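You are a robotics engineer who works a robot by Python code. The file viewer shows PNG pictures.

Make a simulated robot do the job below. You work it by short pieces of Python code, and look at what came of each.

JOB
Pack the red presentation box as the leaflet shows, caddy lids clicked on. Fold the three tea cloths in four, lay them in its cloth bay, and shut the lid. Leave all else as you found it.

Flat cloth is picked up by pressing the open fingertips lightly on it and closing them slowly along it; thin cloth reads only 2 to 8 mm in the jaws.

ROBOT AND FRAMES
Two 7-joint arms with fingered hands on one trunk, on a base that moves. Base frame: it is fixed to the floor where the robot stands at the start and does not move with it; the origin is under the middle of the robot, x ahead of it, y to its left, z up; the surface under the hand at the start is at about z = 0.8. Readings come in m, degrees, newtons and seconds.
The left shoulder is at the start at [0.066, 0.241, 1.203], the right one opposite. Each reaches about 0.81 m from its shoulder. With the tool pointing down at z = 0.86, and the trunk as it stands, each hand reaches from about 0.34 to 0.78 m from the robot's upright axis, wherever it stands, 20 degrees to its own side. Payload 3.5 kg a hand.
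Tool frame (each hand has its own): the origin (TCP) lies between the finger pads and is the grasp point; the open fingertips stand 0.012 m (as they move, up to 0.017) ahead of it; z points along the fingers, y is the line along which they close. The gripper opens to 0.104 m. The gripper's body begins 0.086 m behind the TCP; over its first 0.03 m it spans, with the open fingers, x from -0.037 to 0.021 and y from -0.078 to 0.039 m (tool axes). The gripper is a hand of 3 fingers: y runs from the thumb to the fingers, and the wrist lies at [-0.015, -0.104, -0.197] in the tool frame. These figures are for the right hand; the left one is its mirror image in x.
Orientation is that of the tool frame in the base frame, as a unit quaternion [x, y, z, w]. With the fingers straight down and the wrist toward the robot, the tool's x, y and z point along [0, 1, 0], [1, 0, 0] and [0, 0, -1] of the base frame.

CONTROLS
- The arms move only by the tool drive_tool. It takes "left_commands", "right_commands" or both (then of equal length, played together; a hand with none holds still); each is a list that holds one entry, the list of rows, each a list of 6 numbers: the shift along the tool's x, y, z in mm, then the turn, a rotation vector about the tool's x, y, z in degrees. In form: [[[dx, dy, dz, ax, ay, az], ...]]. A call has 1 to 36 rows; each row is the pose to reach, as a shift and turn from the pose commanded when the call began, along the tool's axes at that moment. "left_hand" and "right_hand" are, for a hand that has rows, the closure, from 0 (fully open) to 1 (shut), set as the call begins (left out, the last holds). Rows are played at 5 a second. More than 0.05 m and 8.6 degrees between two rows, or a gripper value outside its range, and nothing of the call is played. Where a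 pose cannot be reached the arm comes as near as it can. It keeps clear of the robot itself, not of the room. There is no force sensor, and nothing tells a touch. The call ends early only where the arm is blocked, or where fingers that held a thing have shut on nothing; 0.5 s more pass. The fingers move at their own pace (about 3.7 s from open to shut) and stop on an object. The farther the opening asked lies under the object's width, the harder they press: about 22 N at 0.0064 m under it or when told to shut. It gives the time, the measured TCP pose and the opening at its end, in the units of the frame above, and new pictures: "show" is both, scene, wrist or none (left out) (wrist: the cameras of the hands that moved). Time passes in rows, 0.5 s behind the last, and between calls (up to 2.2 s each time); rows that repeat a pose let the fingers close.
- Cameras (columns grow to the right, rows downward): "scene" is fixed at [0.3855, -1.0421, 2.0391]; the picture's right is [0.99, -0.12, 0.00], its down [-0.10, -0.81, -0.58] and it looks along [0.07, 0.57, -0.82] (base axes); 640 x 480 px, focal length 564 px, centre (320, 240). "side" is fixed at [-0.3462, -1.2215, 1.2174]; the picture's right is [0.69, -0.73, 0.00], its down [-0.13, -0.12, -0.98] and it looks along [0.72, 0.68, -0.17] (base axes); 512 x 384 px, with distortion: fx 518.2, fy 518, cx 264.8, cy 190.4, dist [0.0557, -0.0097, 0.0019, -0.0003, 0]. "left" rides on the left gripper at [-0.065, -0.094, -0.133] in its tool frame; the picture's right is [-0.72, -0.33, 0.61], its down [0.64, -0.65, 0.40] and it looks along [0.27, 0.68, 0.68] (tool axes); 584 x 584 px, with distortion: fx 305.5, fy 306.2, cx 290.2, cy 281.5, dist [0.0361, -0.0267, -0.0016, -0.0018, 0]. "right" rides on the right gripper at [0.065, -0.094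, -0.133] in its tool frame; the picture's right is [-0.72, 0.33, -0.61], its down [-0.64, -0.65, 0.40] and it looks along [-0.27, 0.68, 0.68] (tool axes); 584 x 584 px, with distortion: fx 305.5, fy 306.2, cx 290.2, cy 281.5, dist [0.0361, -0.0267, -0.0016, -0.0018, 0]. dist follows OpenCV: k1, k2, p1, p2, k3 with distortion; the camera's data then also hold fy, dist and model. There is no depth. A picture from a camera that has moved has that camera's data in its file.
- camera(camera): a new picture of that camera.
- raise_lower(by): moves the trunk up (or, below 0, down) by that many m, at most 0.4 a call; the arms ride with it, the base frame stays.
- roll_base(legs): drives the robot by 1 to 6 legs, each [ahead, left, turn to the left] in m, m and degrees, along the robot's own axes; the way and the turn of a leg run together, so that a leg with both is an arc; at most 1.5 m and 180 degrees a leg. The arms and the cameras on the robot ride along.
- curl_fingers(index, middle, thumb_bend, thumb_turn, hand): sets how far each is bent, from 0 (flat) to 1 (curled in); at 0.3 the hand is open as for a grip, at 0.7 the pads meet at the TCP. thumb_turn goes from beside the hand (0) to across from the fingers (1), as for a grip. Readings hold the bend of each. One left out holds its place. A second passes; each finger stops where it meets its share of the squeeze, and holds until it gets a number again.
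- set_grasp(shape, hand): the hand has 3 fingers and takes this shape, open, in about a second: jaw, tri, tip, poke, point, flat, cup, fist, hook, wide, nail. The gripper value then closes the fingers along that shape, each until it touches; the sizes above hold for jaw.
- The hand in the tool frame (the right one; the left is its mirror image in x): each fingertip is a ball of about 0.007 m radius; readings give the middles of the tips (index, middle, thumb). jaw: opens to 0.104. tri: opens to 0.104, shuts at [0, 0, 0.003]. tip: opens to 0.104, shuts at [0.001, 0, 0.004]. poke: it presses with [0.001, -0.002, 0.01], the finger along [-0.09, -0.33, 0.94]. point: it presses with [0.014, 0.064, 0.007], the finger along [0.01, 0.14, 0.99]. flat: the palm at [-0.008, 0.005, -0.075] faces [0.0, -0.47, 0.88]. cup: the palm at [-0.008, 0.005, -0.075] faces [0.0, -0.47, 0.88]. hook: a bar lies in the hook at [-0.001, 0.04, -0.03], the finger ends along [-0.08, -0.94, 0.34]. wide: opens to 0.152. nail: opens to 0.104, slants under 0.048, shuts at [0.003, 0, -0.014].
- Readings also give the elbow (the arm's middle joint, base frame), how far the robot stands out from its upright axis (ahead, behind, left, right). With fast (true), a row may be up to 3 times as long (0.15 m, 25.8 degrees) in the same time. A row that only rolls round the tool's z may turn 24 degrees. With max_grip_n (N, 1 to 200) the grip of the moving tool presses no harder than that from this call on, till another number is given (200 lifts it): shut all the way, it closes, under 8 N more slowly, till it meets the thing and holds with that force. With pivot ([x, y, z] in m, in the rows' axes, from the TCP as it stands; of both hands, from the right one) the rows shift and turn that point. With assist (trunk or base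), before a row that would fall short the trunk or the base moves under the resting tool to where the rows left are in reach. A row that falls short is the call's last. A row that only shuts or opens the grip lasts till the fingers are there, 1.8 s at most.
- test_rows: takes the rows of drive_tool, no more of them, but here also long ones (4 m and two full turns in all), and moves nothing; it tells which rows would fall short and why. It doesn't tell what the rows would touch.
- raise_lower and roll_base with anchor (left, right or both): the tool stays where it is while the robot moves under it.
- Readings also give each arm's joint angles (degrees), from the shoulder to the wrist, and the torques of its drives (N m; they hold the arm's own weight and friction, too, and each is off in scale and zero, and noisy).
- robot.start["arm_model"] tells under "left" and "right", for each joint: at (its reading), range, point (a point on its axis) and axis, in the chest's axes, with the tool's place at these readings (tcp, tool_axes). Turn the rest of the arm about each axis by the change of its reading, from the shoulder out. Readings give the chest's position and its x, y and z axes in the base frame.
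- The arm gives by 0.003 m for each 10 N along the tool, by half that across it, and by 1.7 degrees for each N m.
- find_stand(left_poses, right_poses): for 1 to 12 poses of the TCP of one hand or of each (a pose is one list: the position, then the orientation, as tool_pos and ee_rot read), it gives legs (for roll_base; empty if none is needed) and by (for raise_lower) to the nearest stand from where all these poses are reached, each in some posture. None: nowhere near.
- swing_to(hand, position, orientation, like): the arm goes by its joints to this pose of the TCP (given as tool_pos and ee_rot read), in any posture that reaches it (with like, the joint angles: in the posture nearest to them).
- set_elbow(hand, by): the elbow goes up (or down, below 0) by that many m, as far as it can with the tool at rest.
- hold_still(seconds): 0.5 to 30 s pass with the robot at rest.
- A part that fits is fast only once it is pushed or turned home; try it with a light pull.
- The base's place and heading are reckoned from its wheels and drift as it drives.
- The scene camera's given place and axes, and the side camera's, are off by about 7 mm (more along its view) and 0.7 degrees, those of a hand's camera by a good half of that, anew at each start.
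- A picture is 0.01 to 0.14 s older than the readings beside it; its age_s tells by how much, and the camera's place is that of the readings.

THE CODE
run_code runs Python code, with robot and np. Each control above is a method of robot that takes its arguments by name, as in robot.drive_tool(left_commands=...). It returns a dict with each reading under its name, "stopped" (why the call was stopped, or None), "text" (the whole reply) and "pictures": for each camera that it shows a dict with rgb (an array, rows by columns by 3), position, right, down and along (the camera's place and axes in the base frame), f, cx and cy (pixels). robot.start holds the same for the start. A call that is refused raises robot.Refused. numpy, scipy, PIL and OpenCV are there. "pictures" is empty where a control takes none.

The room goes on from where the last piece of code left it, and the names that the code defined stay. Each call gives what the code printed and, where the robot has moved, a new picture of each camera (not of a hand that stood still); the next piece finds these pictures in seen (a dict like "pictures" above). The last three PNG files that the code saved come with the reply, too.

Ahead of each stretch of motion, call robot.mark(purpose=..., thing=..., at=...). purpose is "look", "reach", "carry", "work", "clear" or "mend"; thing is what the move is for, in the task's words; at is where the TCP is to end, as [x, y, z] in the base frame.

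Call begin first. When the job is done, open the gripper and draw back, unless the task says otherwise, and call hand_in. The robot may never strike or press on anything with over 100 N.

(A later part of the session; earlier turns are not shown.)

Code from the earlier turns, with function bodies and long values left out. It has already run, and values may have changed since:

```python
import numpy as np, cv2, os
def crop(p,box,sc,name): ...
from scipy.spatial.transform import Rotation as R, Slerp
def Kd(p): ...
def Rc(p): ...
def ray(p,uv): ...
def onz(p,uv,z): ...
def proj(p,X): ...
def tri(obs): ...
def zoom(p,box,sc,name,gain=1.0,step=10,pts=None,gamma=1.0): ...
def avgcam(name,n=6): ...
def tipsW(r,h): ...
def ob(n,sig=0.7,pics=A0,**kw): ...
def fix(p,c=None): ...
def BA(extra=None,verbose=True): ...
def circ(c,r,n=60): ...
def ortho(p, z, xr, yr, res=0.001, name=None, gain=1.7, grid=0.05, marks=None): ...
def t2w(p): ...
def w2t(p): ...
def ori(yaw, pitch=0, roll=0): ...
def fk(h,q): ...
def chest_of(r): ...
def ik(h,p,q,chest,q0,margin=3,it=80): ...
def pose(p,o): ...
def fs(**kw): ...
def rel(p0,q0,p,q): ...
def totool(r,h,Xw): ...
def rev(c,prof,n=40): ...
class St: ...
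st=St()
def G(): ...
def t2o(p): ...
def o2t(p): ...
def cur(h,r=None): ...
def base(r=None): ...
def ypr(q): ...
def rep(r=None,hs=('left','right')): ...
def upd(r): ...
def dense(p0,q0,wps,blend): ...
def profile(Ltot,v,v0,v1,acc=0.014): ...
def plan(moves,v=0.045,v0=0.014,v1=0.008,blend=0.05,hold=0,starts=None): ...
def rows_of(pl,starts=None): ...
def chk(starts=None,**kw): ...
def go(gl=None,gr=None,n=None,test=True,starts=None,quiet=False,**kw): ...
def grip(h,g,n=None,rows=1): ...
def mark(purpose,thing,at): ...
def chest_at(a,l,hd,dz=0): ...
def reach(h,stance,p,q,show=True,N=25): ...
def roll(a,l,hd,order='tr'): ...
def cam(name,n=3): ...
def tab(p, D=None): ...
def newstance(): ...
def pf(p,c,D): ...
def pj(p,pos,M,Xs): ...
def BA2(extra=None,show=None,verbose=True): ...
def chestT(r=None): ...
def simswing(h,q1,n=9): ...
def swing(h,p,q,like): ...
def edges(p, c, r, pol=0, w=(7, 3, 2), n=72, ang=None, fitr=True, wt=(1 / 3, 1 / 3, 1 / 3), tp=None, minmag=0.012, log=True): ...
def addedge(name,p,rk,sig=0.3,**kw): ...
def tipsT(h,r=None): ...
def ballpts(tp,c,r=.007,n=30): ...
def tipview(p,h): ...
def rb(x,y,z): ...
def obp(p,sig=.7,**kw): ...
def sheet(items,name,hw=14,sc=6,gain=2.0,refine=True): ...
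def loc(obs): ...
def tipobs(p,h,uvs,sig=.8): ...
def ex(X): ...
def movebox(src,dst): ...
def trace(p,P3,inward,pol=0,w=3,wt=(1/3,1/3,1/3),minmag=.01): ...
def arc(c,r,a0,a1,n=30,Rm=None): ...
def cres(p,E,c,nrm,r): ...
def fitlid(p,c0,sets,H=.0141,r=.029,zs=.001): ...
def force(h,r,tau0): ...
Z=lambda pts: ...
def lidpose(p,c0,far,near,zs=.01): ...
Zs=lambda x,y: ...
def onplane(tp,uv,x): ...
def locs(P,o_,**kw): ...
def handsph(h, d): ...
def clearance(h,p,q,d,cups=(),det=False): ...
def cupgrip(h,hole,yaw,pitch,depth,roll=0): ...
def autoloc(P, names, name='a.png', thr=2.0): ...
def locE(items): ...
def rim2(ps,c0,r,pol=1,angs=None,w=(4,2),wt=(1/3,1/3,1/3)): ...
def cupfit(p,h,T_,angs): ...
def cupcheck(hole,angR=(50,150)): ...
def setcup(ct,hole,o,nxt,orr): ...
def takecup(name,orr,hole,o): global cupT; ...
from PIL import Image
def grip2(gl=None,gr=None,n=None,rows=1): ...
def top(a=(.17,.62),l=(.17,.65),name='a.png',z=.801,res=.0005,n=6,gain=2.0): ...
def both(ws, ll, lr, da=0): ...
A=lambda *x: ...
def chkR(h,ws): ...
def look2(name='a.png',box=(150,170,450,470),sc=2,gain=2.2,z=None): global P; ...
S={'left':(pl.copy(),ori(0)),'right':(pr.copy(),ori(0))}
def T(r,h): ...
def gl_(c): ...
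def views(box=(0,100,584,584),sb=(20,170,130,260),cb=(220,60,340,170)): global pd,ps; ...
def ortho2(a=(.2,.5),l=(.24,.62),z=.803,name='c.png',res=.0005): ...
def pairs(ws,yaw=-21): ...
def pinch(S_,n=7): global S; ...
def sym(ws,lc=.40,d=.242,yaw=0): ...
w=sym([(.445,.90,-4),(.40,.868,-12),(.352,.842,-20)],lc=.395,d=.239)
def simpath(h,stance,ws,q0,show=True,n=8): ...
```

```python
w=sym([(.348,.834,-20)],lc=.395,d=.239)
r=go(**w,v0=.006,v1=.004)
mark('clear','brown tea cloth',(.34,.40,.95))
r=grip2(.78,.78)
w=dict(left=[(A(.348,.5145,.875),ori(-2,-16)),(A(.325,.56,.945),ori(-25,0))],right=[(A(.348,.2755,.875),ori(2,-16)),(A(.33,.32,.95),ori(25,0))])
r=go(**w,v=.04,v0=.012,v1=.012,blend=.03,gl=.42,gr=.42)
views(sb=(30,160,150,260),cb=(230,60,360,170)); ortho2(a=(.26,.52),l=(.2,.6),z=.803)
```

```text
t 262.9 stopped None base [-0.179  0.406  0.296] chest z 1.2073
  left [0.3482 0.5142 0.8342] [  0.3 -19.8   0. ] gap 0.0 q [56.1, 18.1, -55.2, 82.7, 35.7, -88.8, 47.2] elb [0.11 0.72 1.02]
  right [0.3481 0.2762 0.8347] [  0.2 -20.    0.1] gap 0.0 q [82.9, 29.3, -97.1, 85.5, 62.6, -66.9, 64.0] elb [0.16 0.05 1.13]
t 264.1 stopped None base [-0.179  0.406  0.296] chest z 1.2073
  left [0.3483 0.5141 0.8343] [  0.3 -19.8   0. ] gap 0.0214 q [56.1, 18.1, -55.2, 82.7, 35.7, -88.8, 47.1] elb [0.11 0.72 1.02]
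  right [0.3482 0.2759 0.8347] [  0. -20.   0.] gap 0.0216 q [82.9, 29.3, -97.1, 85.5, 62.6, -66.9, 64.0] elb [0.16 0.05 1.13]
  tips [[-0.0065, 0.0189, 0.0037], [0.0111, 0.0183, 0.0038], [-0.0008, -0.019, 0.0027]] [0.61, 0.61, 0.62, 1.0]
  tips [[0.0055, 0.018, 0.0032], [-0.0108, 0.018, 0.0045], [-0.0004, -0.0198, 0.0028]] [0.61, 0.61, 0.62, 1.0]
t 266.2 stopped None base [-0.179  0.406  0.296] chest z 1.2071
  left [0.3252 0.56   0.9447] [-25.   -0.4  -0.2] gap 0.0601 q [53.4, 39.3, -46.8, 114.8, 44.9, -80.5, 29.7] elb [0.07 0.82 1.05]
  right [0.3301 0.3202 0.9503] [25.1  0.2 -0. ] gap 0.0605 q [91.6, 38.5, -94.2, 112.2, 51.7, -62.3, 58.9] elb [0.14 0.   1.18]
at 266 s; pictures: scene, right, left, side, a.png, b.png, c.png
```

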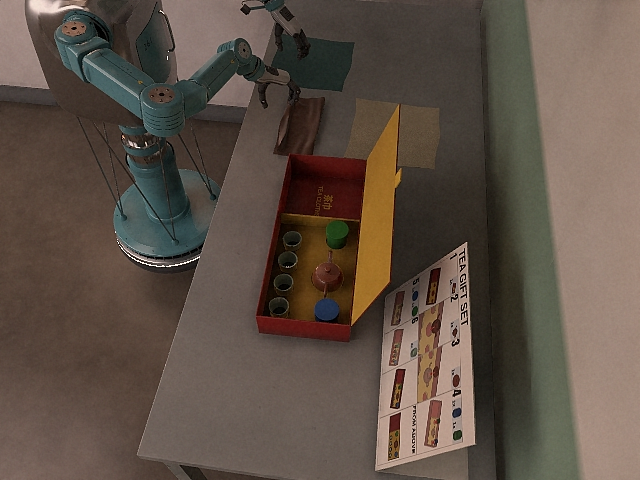

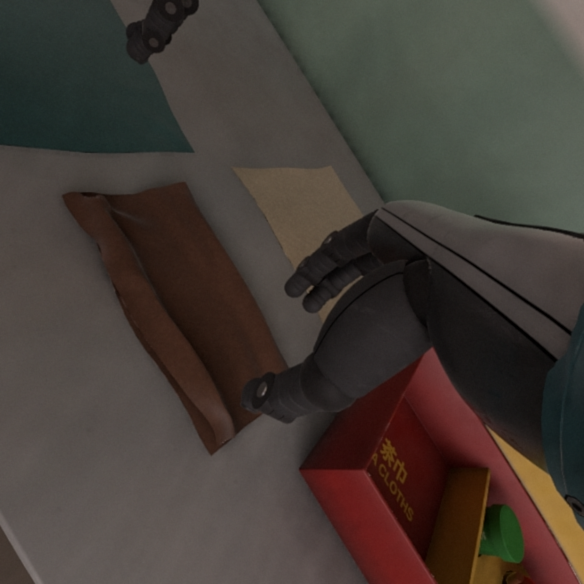

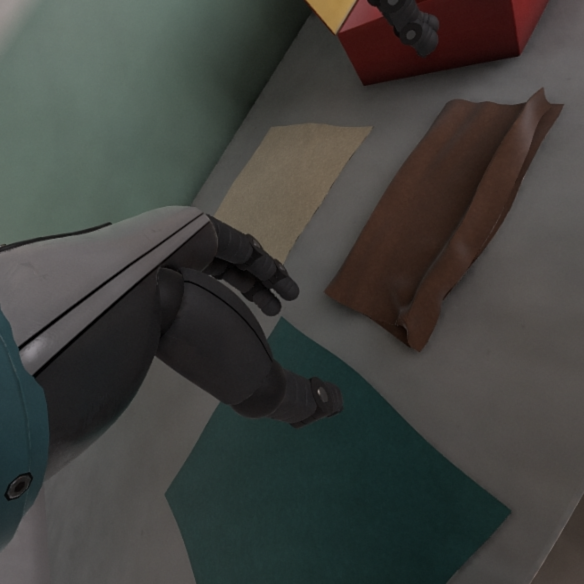

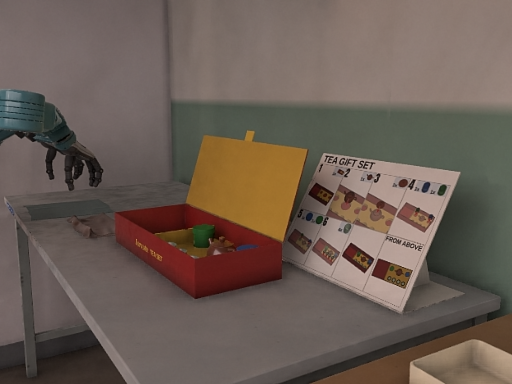

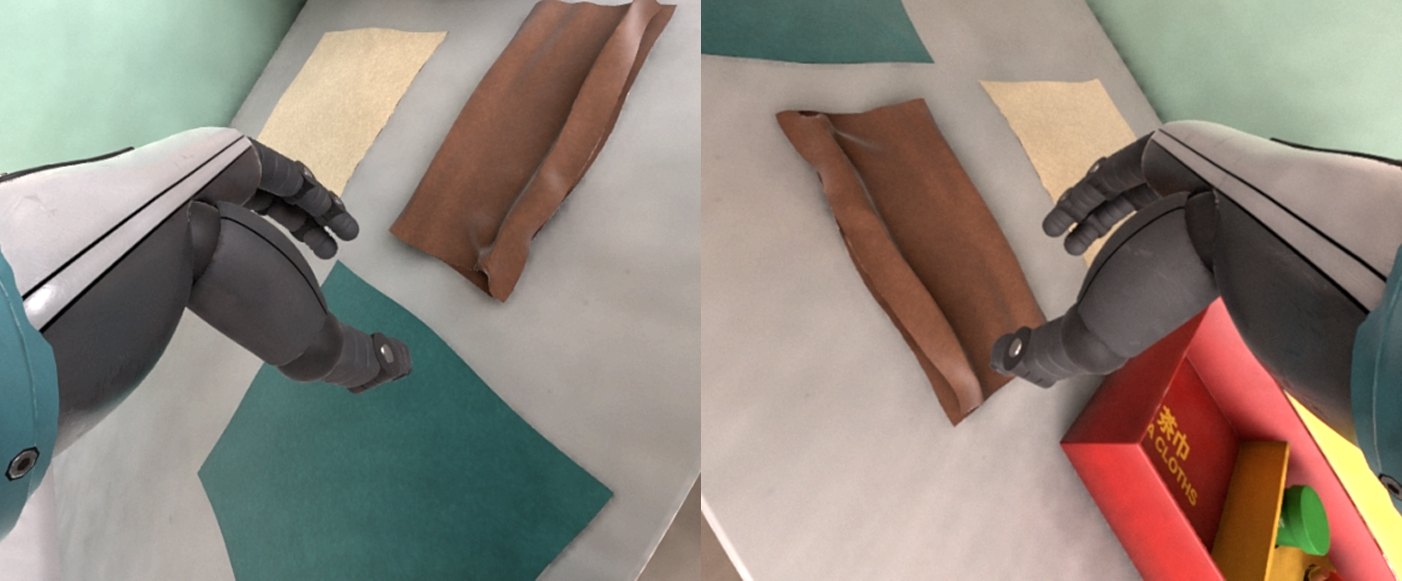

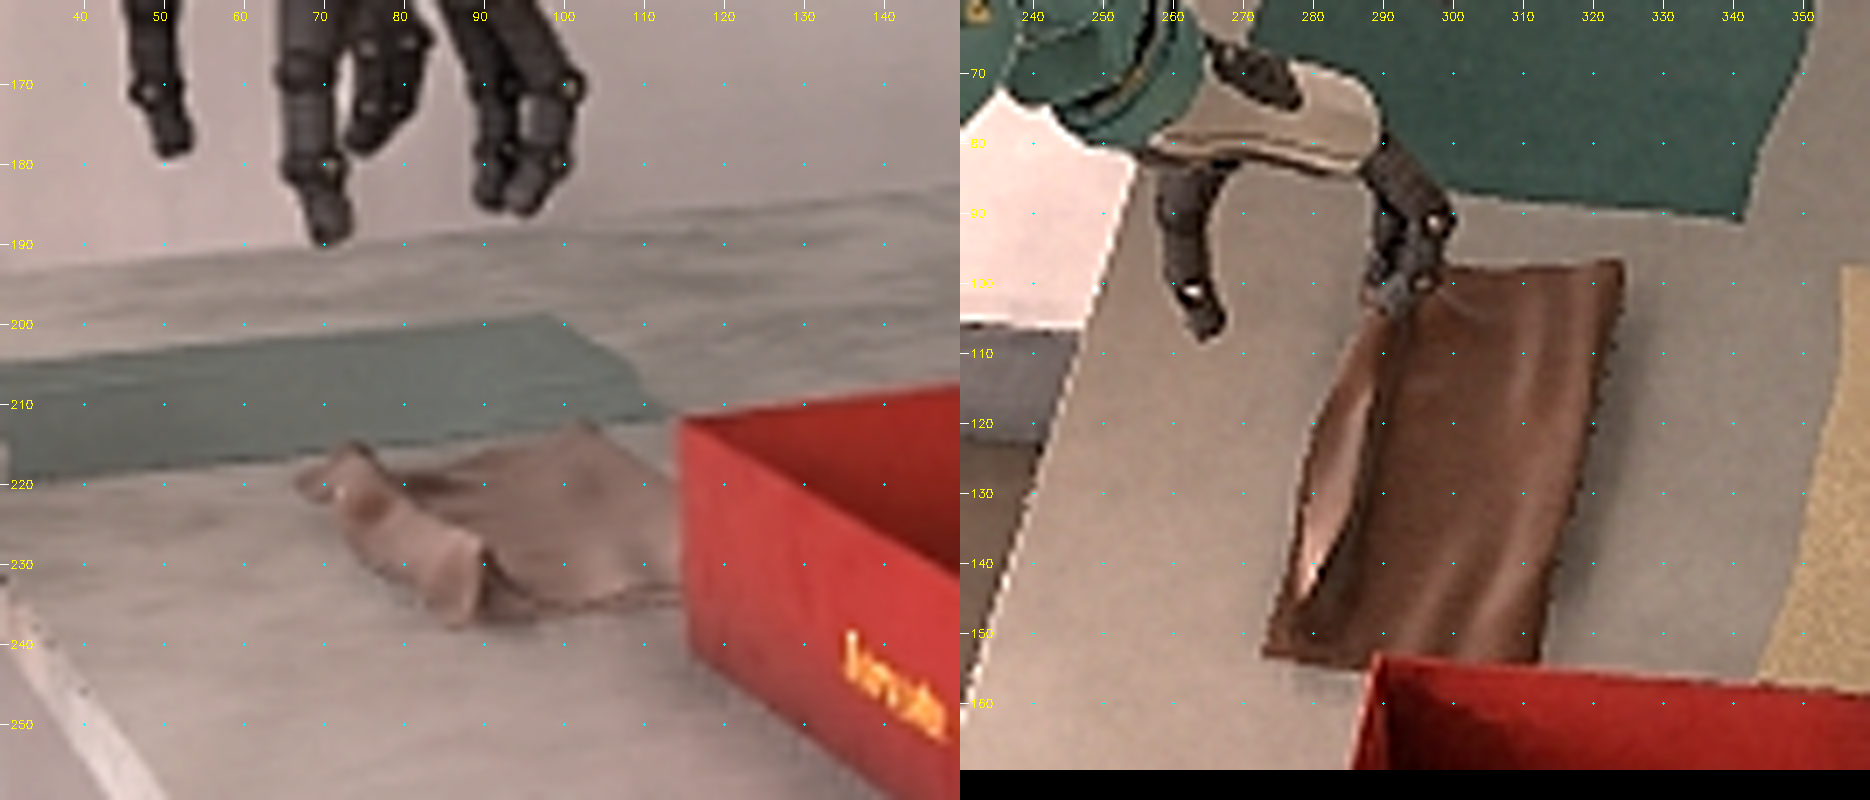

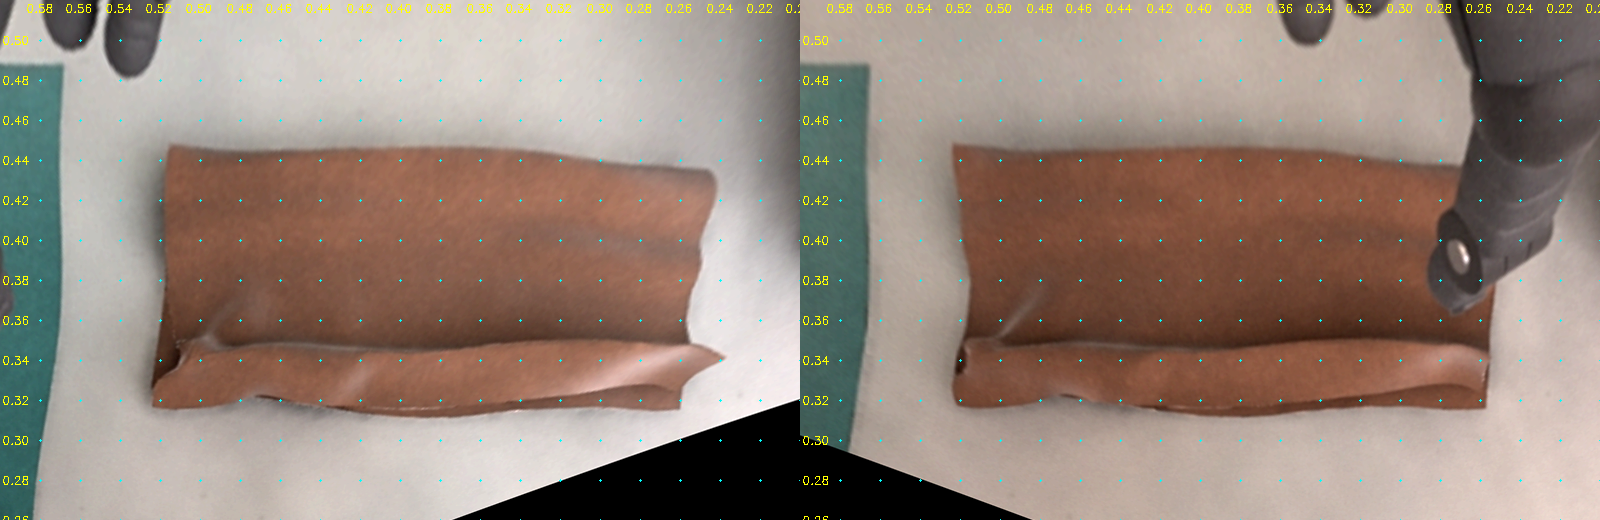

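```python
mark('reach','brown tea cloth',(.38,.39,.812))
roll(-.022,.21,0.3); newstance()
P={k:cam(k,3) for k in('left','right')}
Image.fromarray(np.hstack([np.clip(P[k]['rgb']*1.8,0,255) for k in P]).astype(np.uint8)).save('b.png')
o_=autoloc(P,dict(left=['be0','be1','be2','be3','BL','BLb'],right=['be0','be1','be2','be3','FL','BL']))
```

```text
[[0.1562, -0.1966, 0.0]]
t 268.3 stopped None base [-0.023  0.21   0.796] chest z 1.2071
  left [0.4823 0.3673 0.9444] [-24.5  -0.4  -0.2] gap 0.0601 q [53.5, 39.3, -46.9, 114.7, 44.9, -80.6, 29.8] elb [0.23 0.63 1.05]
  right [0.4887 0.1273 0.9498] [25.4  0.   0. ] gap 0.0605 q [91.5, 38.5, -94.2, 112.2, 51.7, -62.4, 58.9] elb [ 0.3  -0.19  1.18]
using [('l', 'be0'), ('l', 'be2'), ('l', 'be3'), ('l', 'BL'), ('l', 'BLb'), ('r', 'be0'), ('r', 'be1'), ('r', 'be2'), ('r', 'be3'), ('r', 'BL')]
D [-1.9  5.2] 1.3 res [ 1.5  0.1  0.1  0.2 -1.6  0.5  0.3 -1.5  1.3  0.2  0.6  0.2 -0.7 -0.3
  0.4  0.1 -0.2 -2.2  0.5 -0.1] base [-0.023  0.212  0.626]
at 268 s; pictures: scene, right, left, side, b.png, a.png
```

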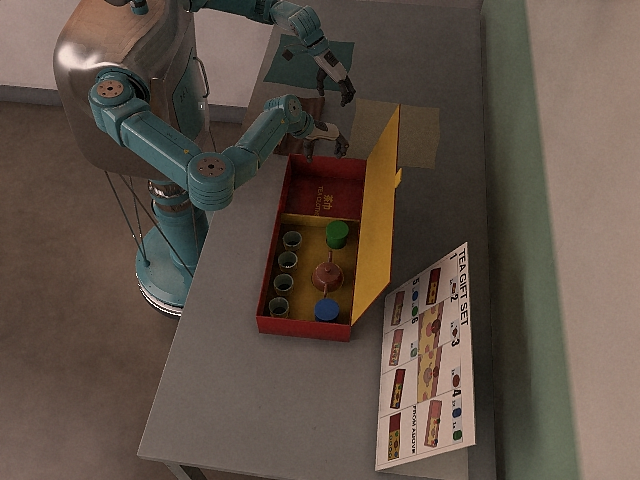

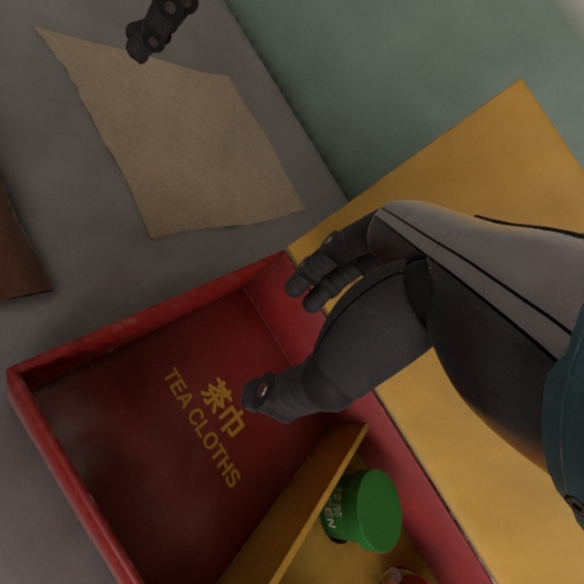

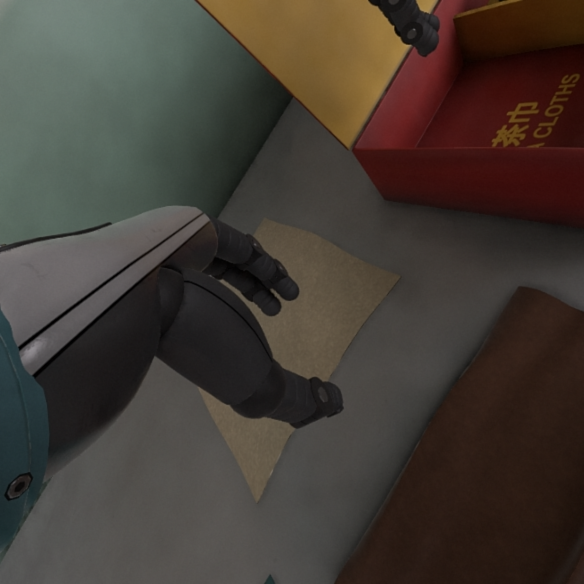

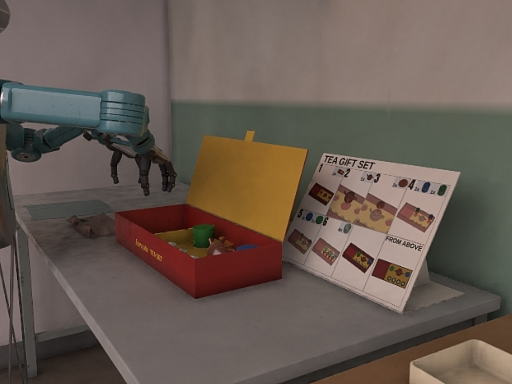

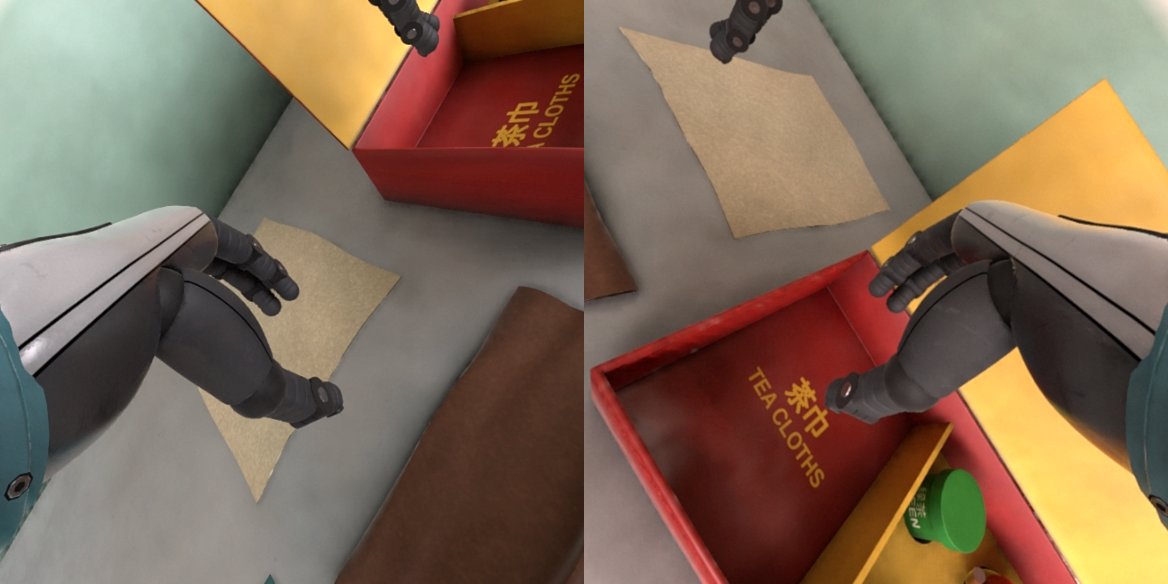

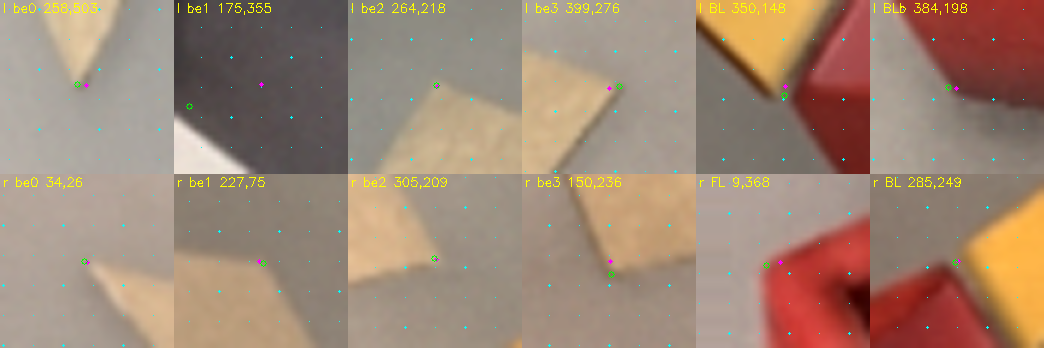

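```python
def hsph(h,p,q,gap=.06):
    g=gap/2+.007
    L=[(.006,g,.004,.008),(-.011,g,.004,.008),(0,-g,.003,.008),(.008,g+.015,-.03,.011),(-.014,g+.018,-.035,.011),(.008,.045,-.065,.013),(-.016,.045,-.065,.013),(0,-g-.014,-.03,.011),(0,-.055,-.065,.018),
       (-.008,.015,-.095,.03),(-.008,-.025,-.11,.03),(-.008,-.055,-.125,.035),(-.012,-.085,-.165,.042),(-.015,-.104,-.197,.052),(.065,-.094,-.14,.026)]
    L=np.array(L); X=L[:,:3]*([1,1,1] if h=='right' else [-1,1,1]); return p+q.apply(X),L[:,3]
def hh(w,gap=.06,**kw):
    pp=plan(w,**kw); out=[]
    for i in range(len(pp['left'][0])):
        a,ra=hsph('left',pp['left'][0][i],pp['left'][1][i],gap); b,rb_=hsph('right',pp['right'][0][i],pp['right'][1][i],gap)
        out.append((np.linalg.norm(a[:,None]-b[None],axis=2)-ra[:,None]-rb_[None]).min())
    return np.round(out,3)
w=dict(left=[(A(.38,.40,.925),ori(-65)),(A(.333,.39,.885),ori(-90)),(A(.333,.39,.842),ori(-90))],
       right=[(A(.455,.26,.945),ori(60)),(A(.422,.38,.895),ori(90)),(A(.42,.386,.842),ori(90))])
print(hh(w,v=.04,blend=.04)); chk(**w,v=.04,blend=.04)
```

```text
[0.15  0.13  0.104 0.081 0.063 0.044 0.029 0.024 0.027 0.022 0.027 0.031
 0.03  0.029]
rows 14 every row is in reach
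left fingertips at the last pose, as now bent (base frame): [[0.399, 0.272, 0.838], [0.415, 0.268, 0.838], [0.422, 0.343, 0.839]]
right fingertips at the last pose, as now bent (base frame): [[0.5, 0.32, 0.838], [0.517, 0.316, 0.838], [0.488, 0.245, 0.839]]
at 268 s; pictures: scene, side
```

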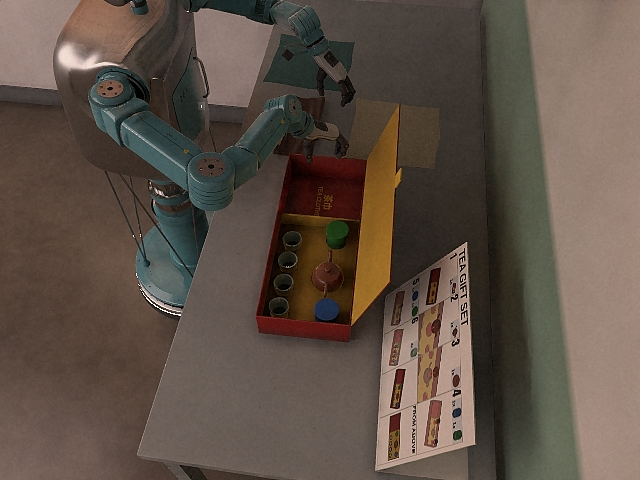

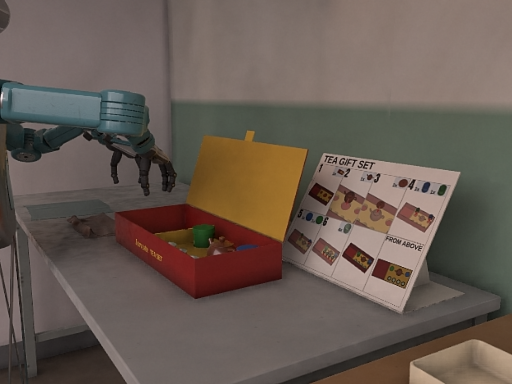

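```python
r=go(**w,v=.04,blend=.04,v1=.01)
look2(box=(60,100,584,584),sc=1.3,z=.804); ortho2(a=(.28,.48),l=(.22,.56),z=.804)
```

```text
t 271.7 stopped None base [-0.022  0.212  0.626] chest z 1.2068
  left [0.3329 0.3901 0.842 ] [-89.8   0.2   0. ] gap 0.0601 q [36.8, 55.5, -50.2, 117.5, 82.9, -63.6, -46.3] elb [0.15 0.69 1.05]
  right [0.4203 0.3864 0.8425] [89.8 -0.2 -0.1] gap 0.0607 q [76.1, -5.2, -92.5, 63.8, 86.0, -46.0, -25.1] elb [0.32 0.03 1.1 ]
at 272 s; pictures: scene, right, left, side, a.png, c.png
```

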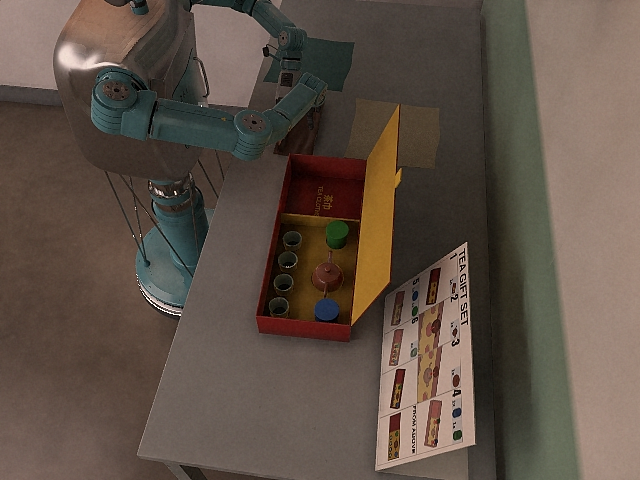

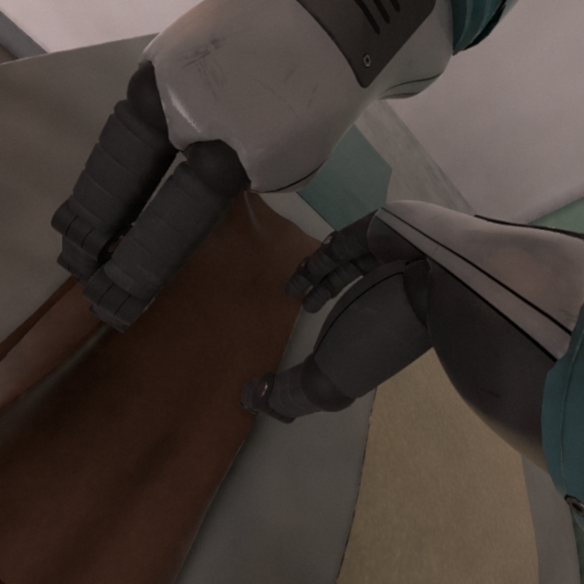

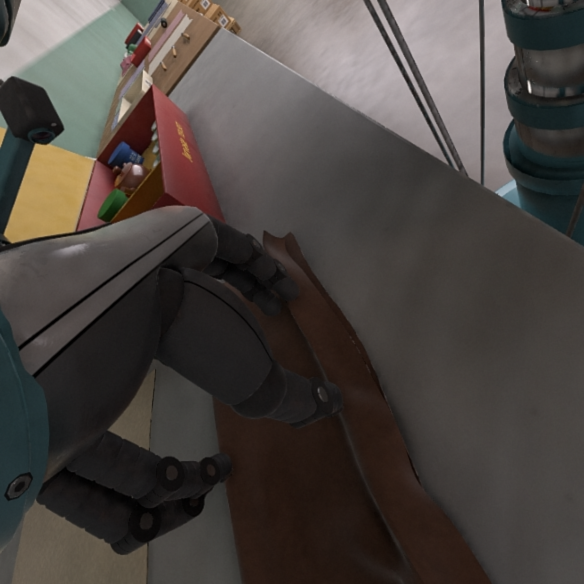

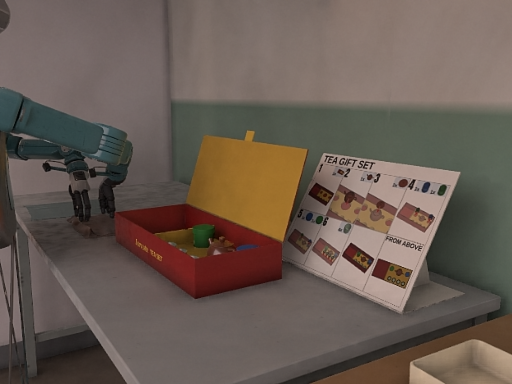

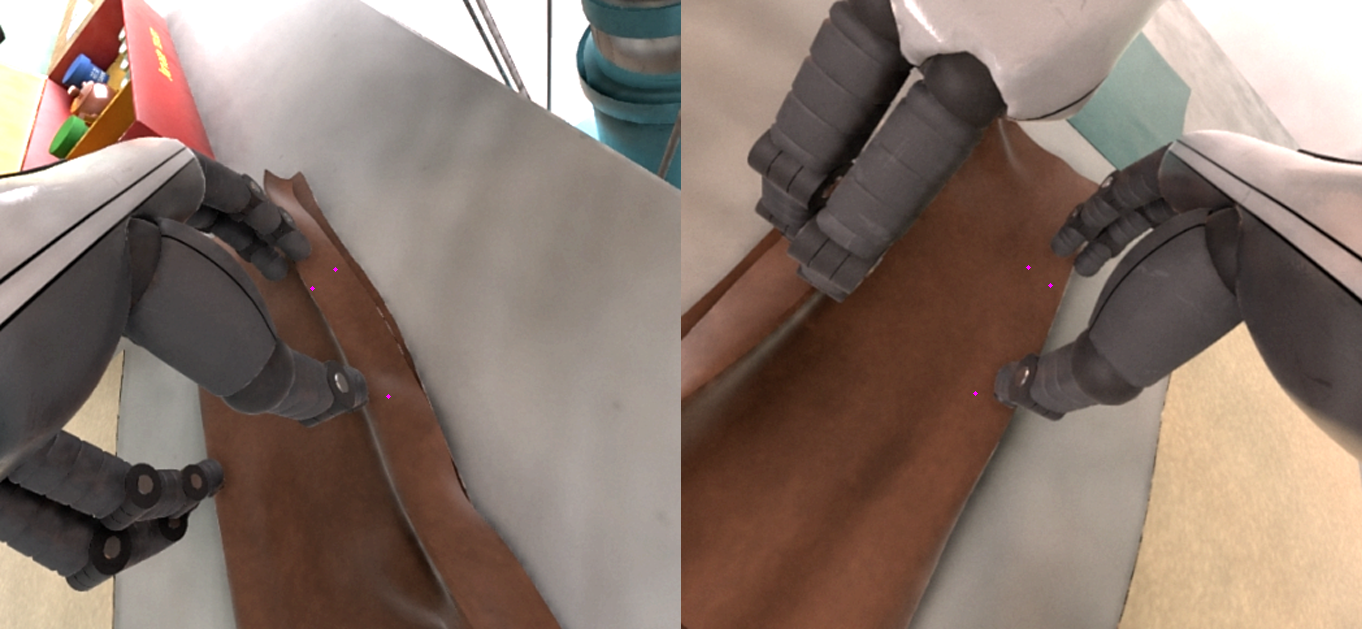

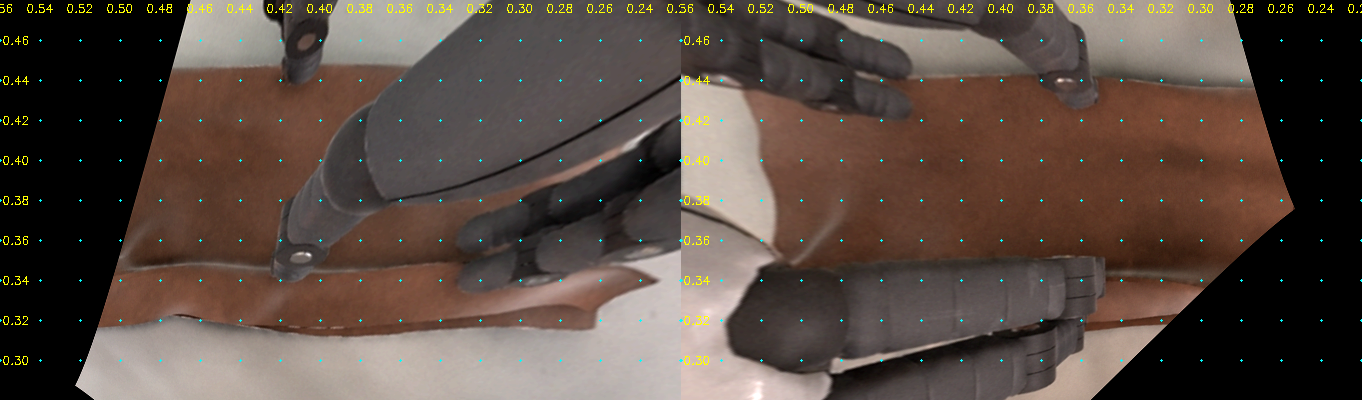

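```python
mark('work','brown tea cloth',(.376,.388,.812))
r=pinch(dict(left=(A(.3315,.390,.811),ori(-90)),right=(A(.4195,.386,.811),ori(90))))
views(box=(60,100,584,584),sb=(30,160,150,260),cb=(230,60,360,170))
```

```text
t 272.7 stopped None base [-0.022  0.212  0.626] chest z 1.207
  left [0.3319 0.3898 0.8131] [-90.   -0.2  -0. ] gap 0.0601 q [34.8, 53.8, -51.8, 114.0, 80.9, -61.5, -49.5] elb [0.14 0.69 1.04]
  right [0.4192 0.3863 0.813 ] [90.   0.4 -0.1] gap 0.0607 q [72.2, -6.2, -92.6, 59.7, 85.8, -43.8, -29.5] elb [0.32 0.04 1.08]
left [0.8093, 0.8093, 0.8107] [0.  0.1 3.8]
right [0.8092, 0.8101, 0.8098] [-0.3 -2.7  7.5]
t 276.3 stopped None base [-0.022  0.212  0.626] chest z 1.2069
  left [0.3323 0.3888 0.814 ] [-90.   -0.2   0.1] gap 0.0 q [34.9, 53.7, -51.8, 114.1, 80.8, -61.6, -49.3] elb [0.15 0.68 1.04]
  right [0.4184 0.3865 0.8138] [89.8  0.3  0. ] gap 0.0 q [72.4, -6.3, -92.6, 59.8, 85.7, -43.9, -29.1] elb [0.32 0.04 1.08]
  tips [[-0.0064, 0.0036, 0.0039], [0.0121, 0.0054, 0.0041], [0.0009, -0.0143, 0.0043]] [0.69, 0.7, 0.7, 1.0]
  tips [[0.005, 0.0014, 0.0047], [-0.0102, 0.0022, 0.0036], [-0.0005, -0.014, 0.0043]] [0.7, 0.71, 0.68, 1.0]
at 276 s; pictures: scene, right, left, side, a.png, b.png
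```

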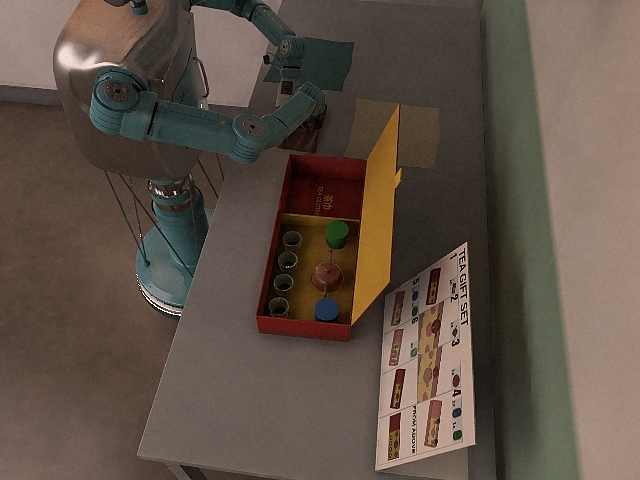

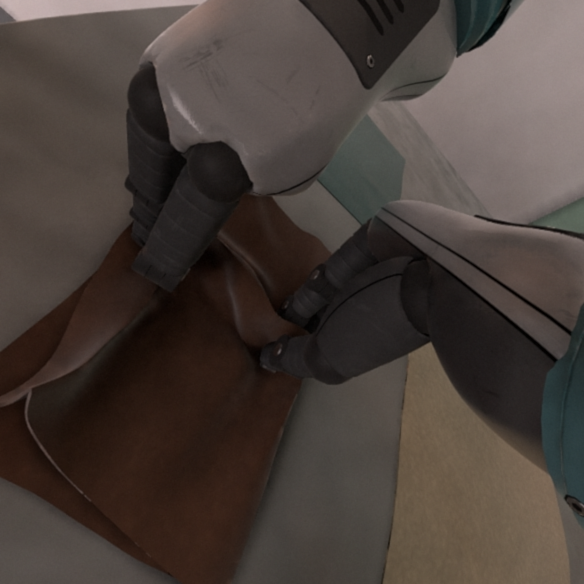

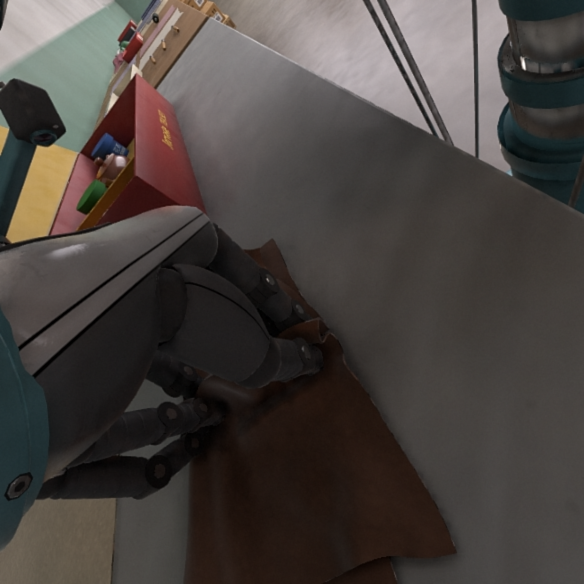

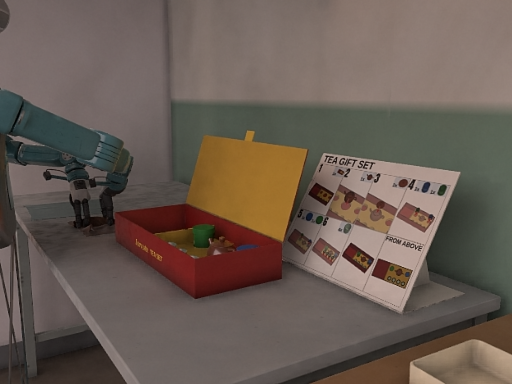

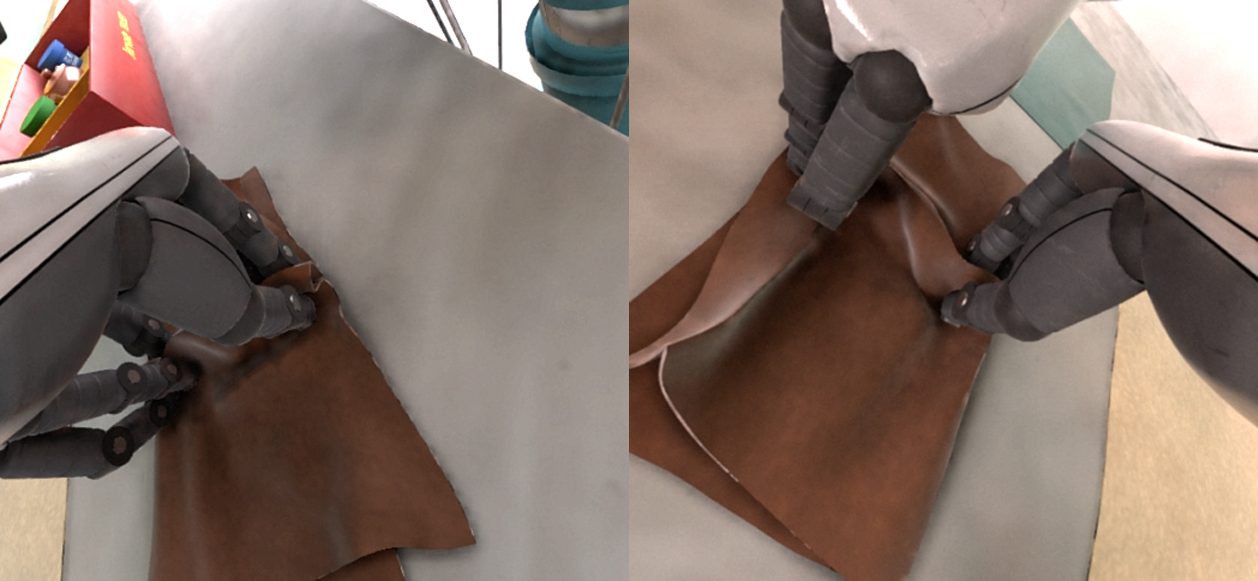

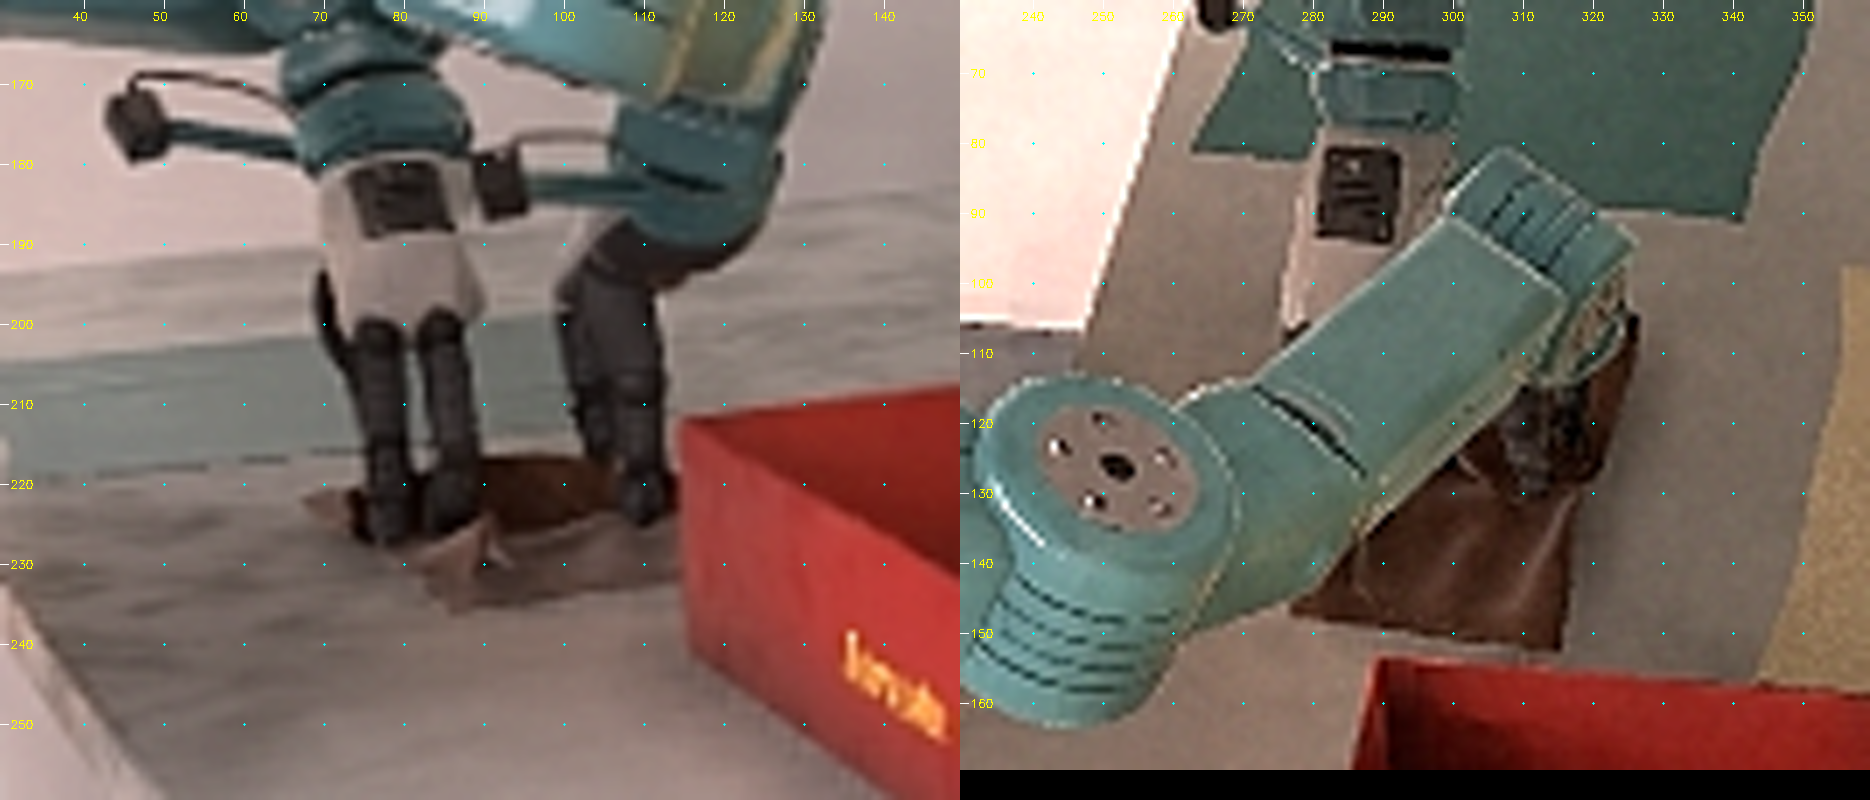

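```python
def duo(ws,aL=.3315,aR=.4195,dl=.004):  # ws: (da,l,z)
    return dict(left=[(A(aL+da,l+dl/2,z),ori(-90)) for da,l,z in ws],right=[(A(aR+da,l-dl/2,z),ori(90)) for da,l,z in ws])
r=go(**duo([(0,.388,.865)]),starts=S,v=.016,v0=.006,v1=.01,n=14)
views(box=(60,100,584,584),sb=(30,160,150,260),cb=(230,60,360,170))
```

```text
t 278.0 stopped None base [-0.022  0.212  0.626] chest z 1.2071
  left [0.3322 0.3898 0.8658] [-90.2  -0.3  -0. ] gap 0.0 q [39.0, 56.2, -48.9, 120.2, 84.2, -66.5, -43.6] elb [0.15 0.69 1.06]
  right [0.4192 0.3852 0.8648] [90.3  0.2  0.1] gap 0.0 q [78.4, -3.9, -91.8, 67.1, 86.8, -47.3, -23.5] elb [0.33 0.03 1.11]
at 278 s; pictures: scene, right, left, side, a.png, b.png
```

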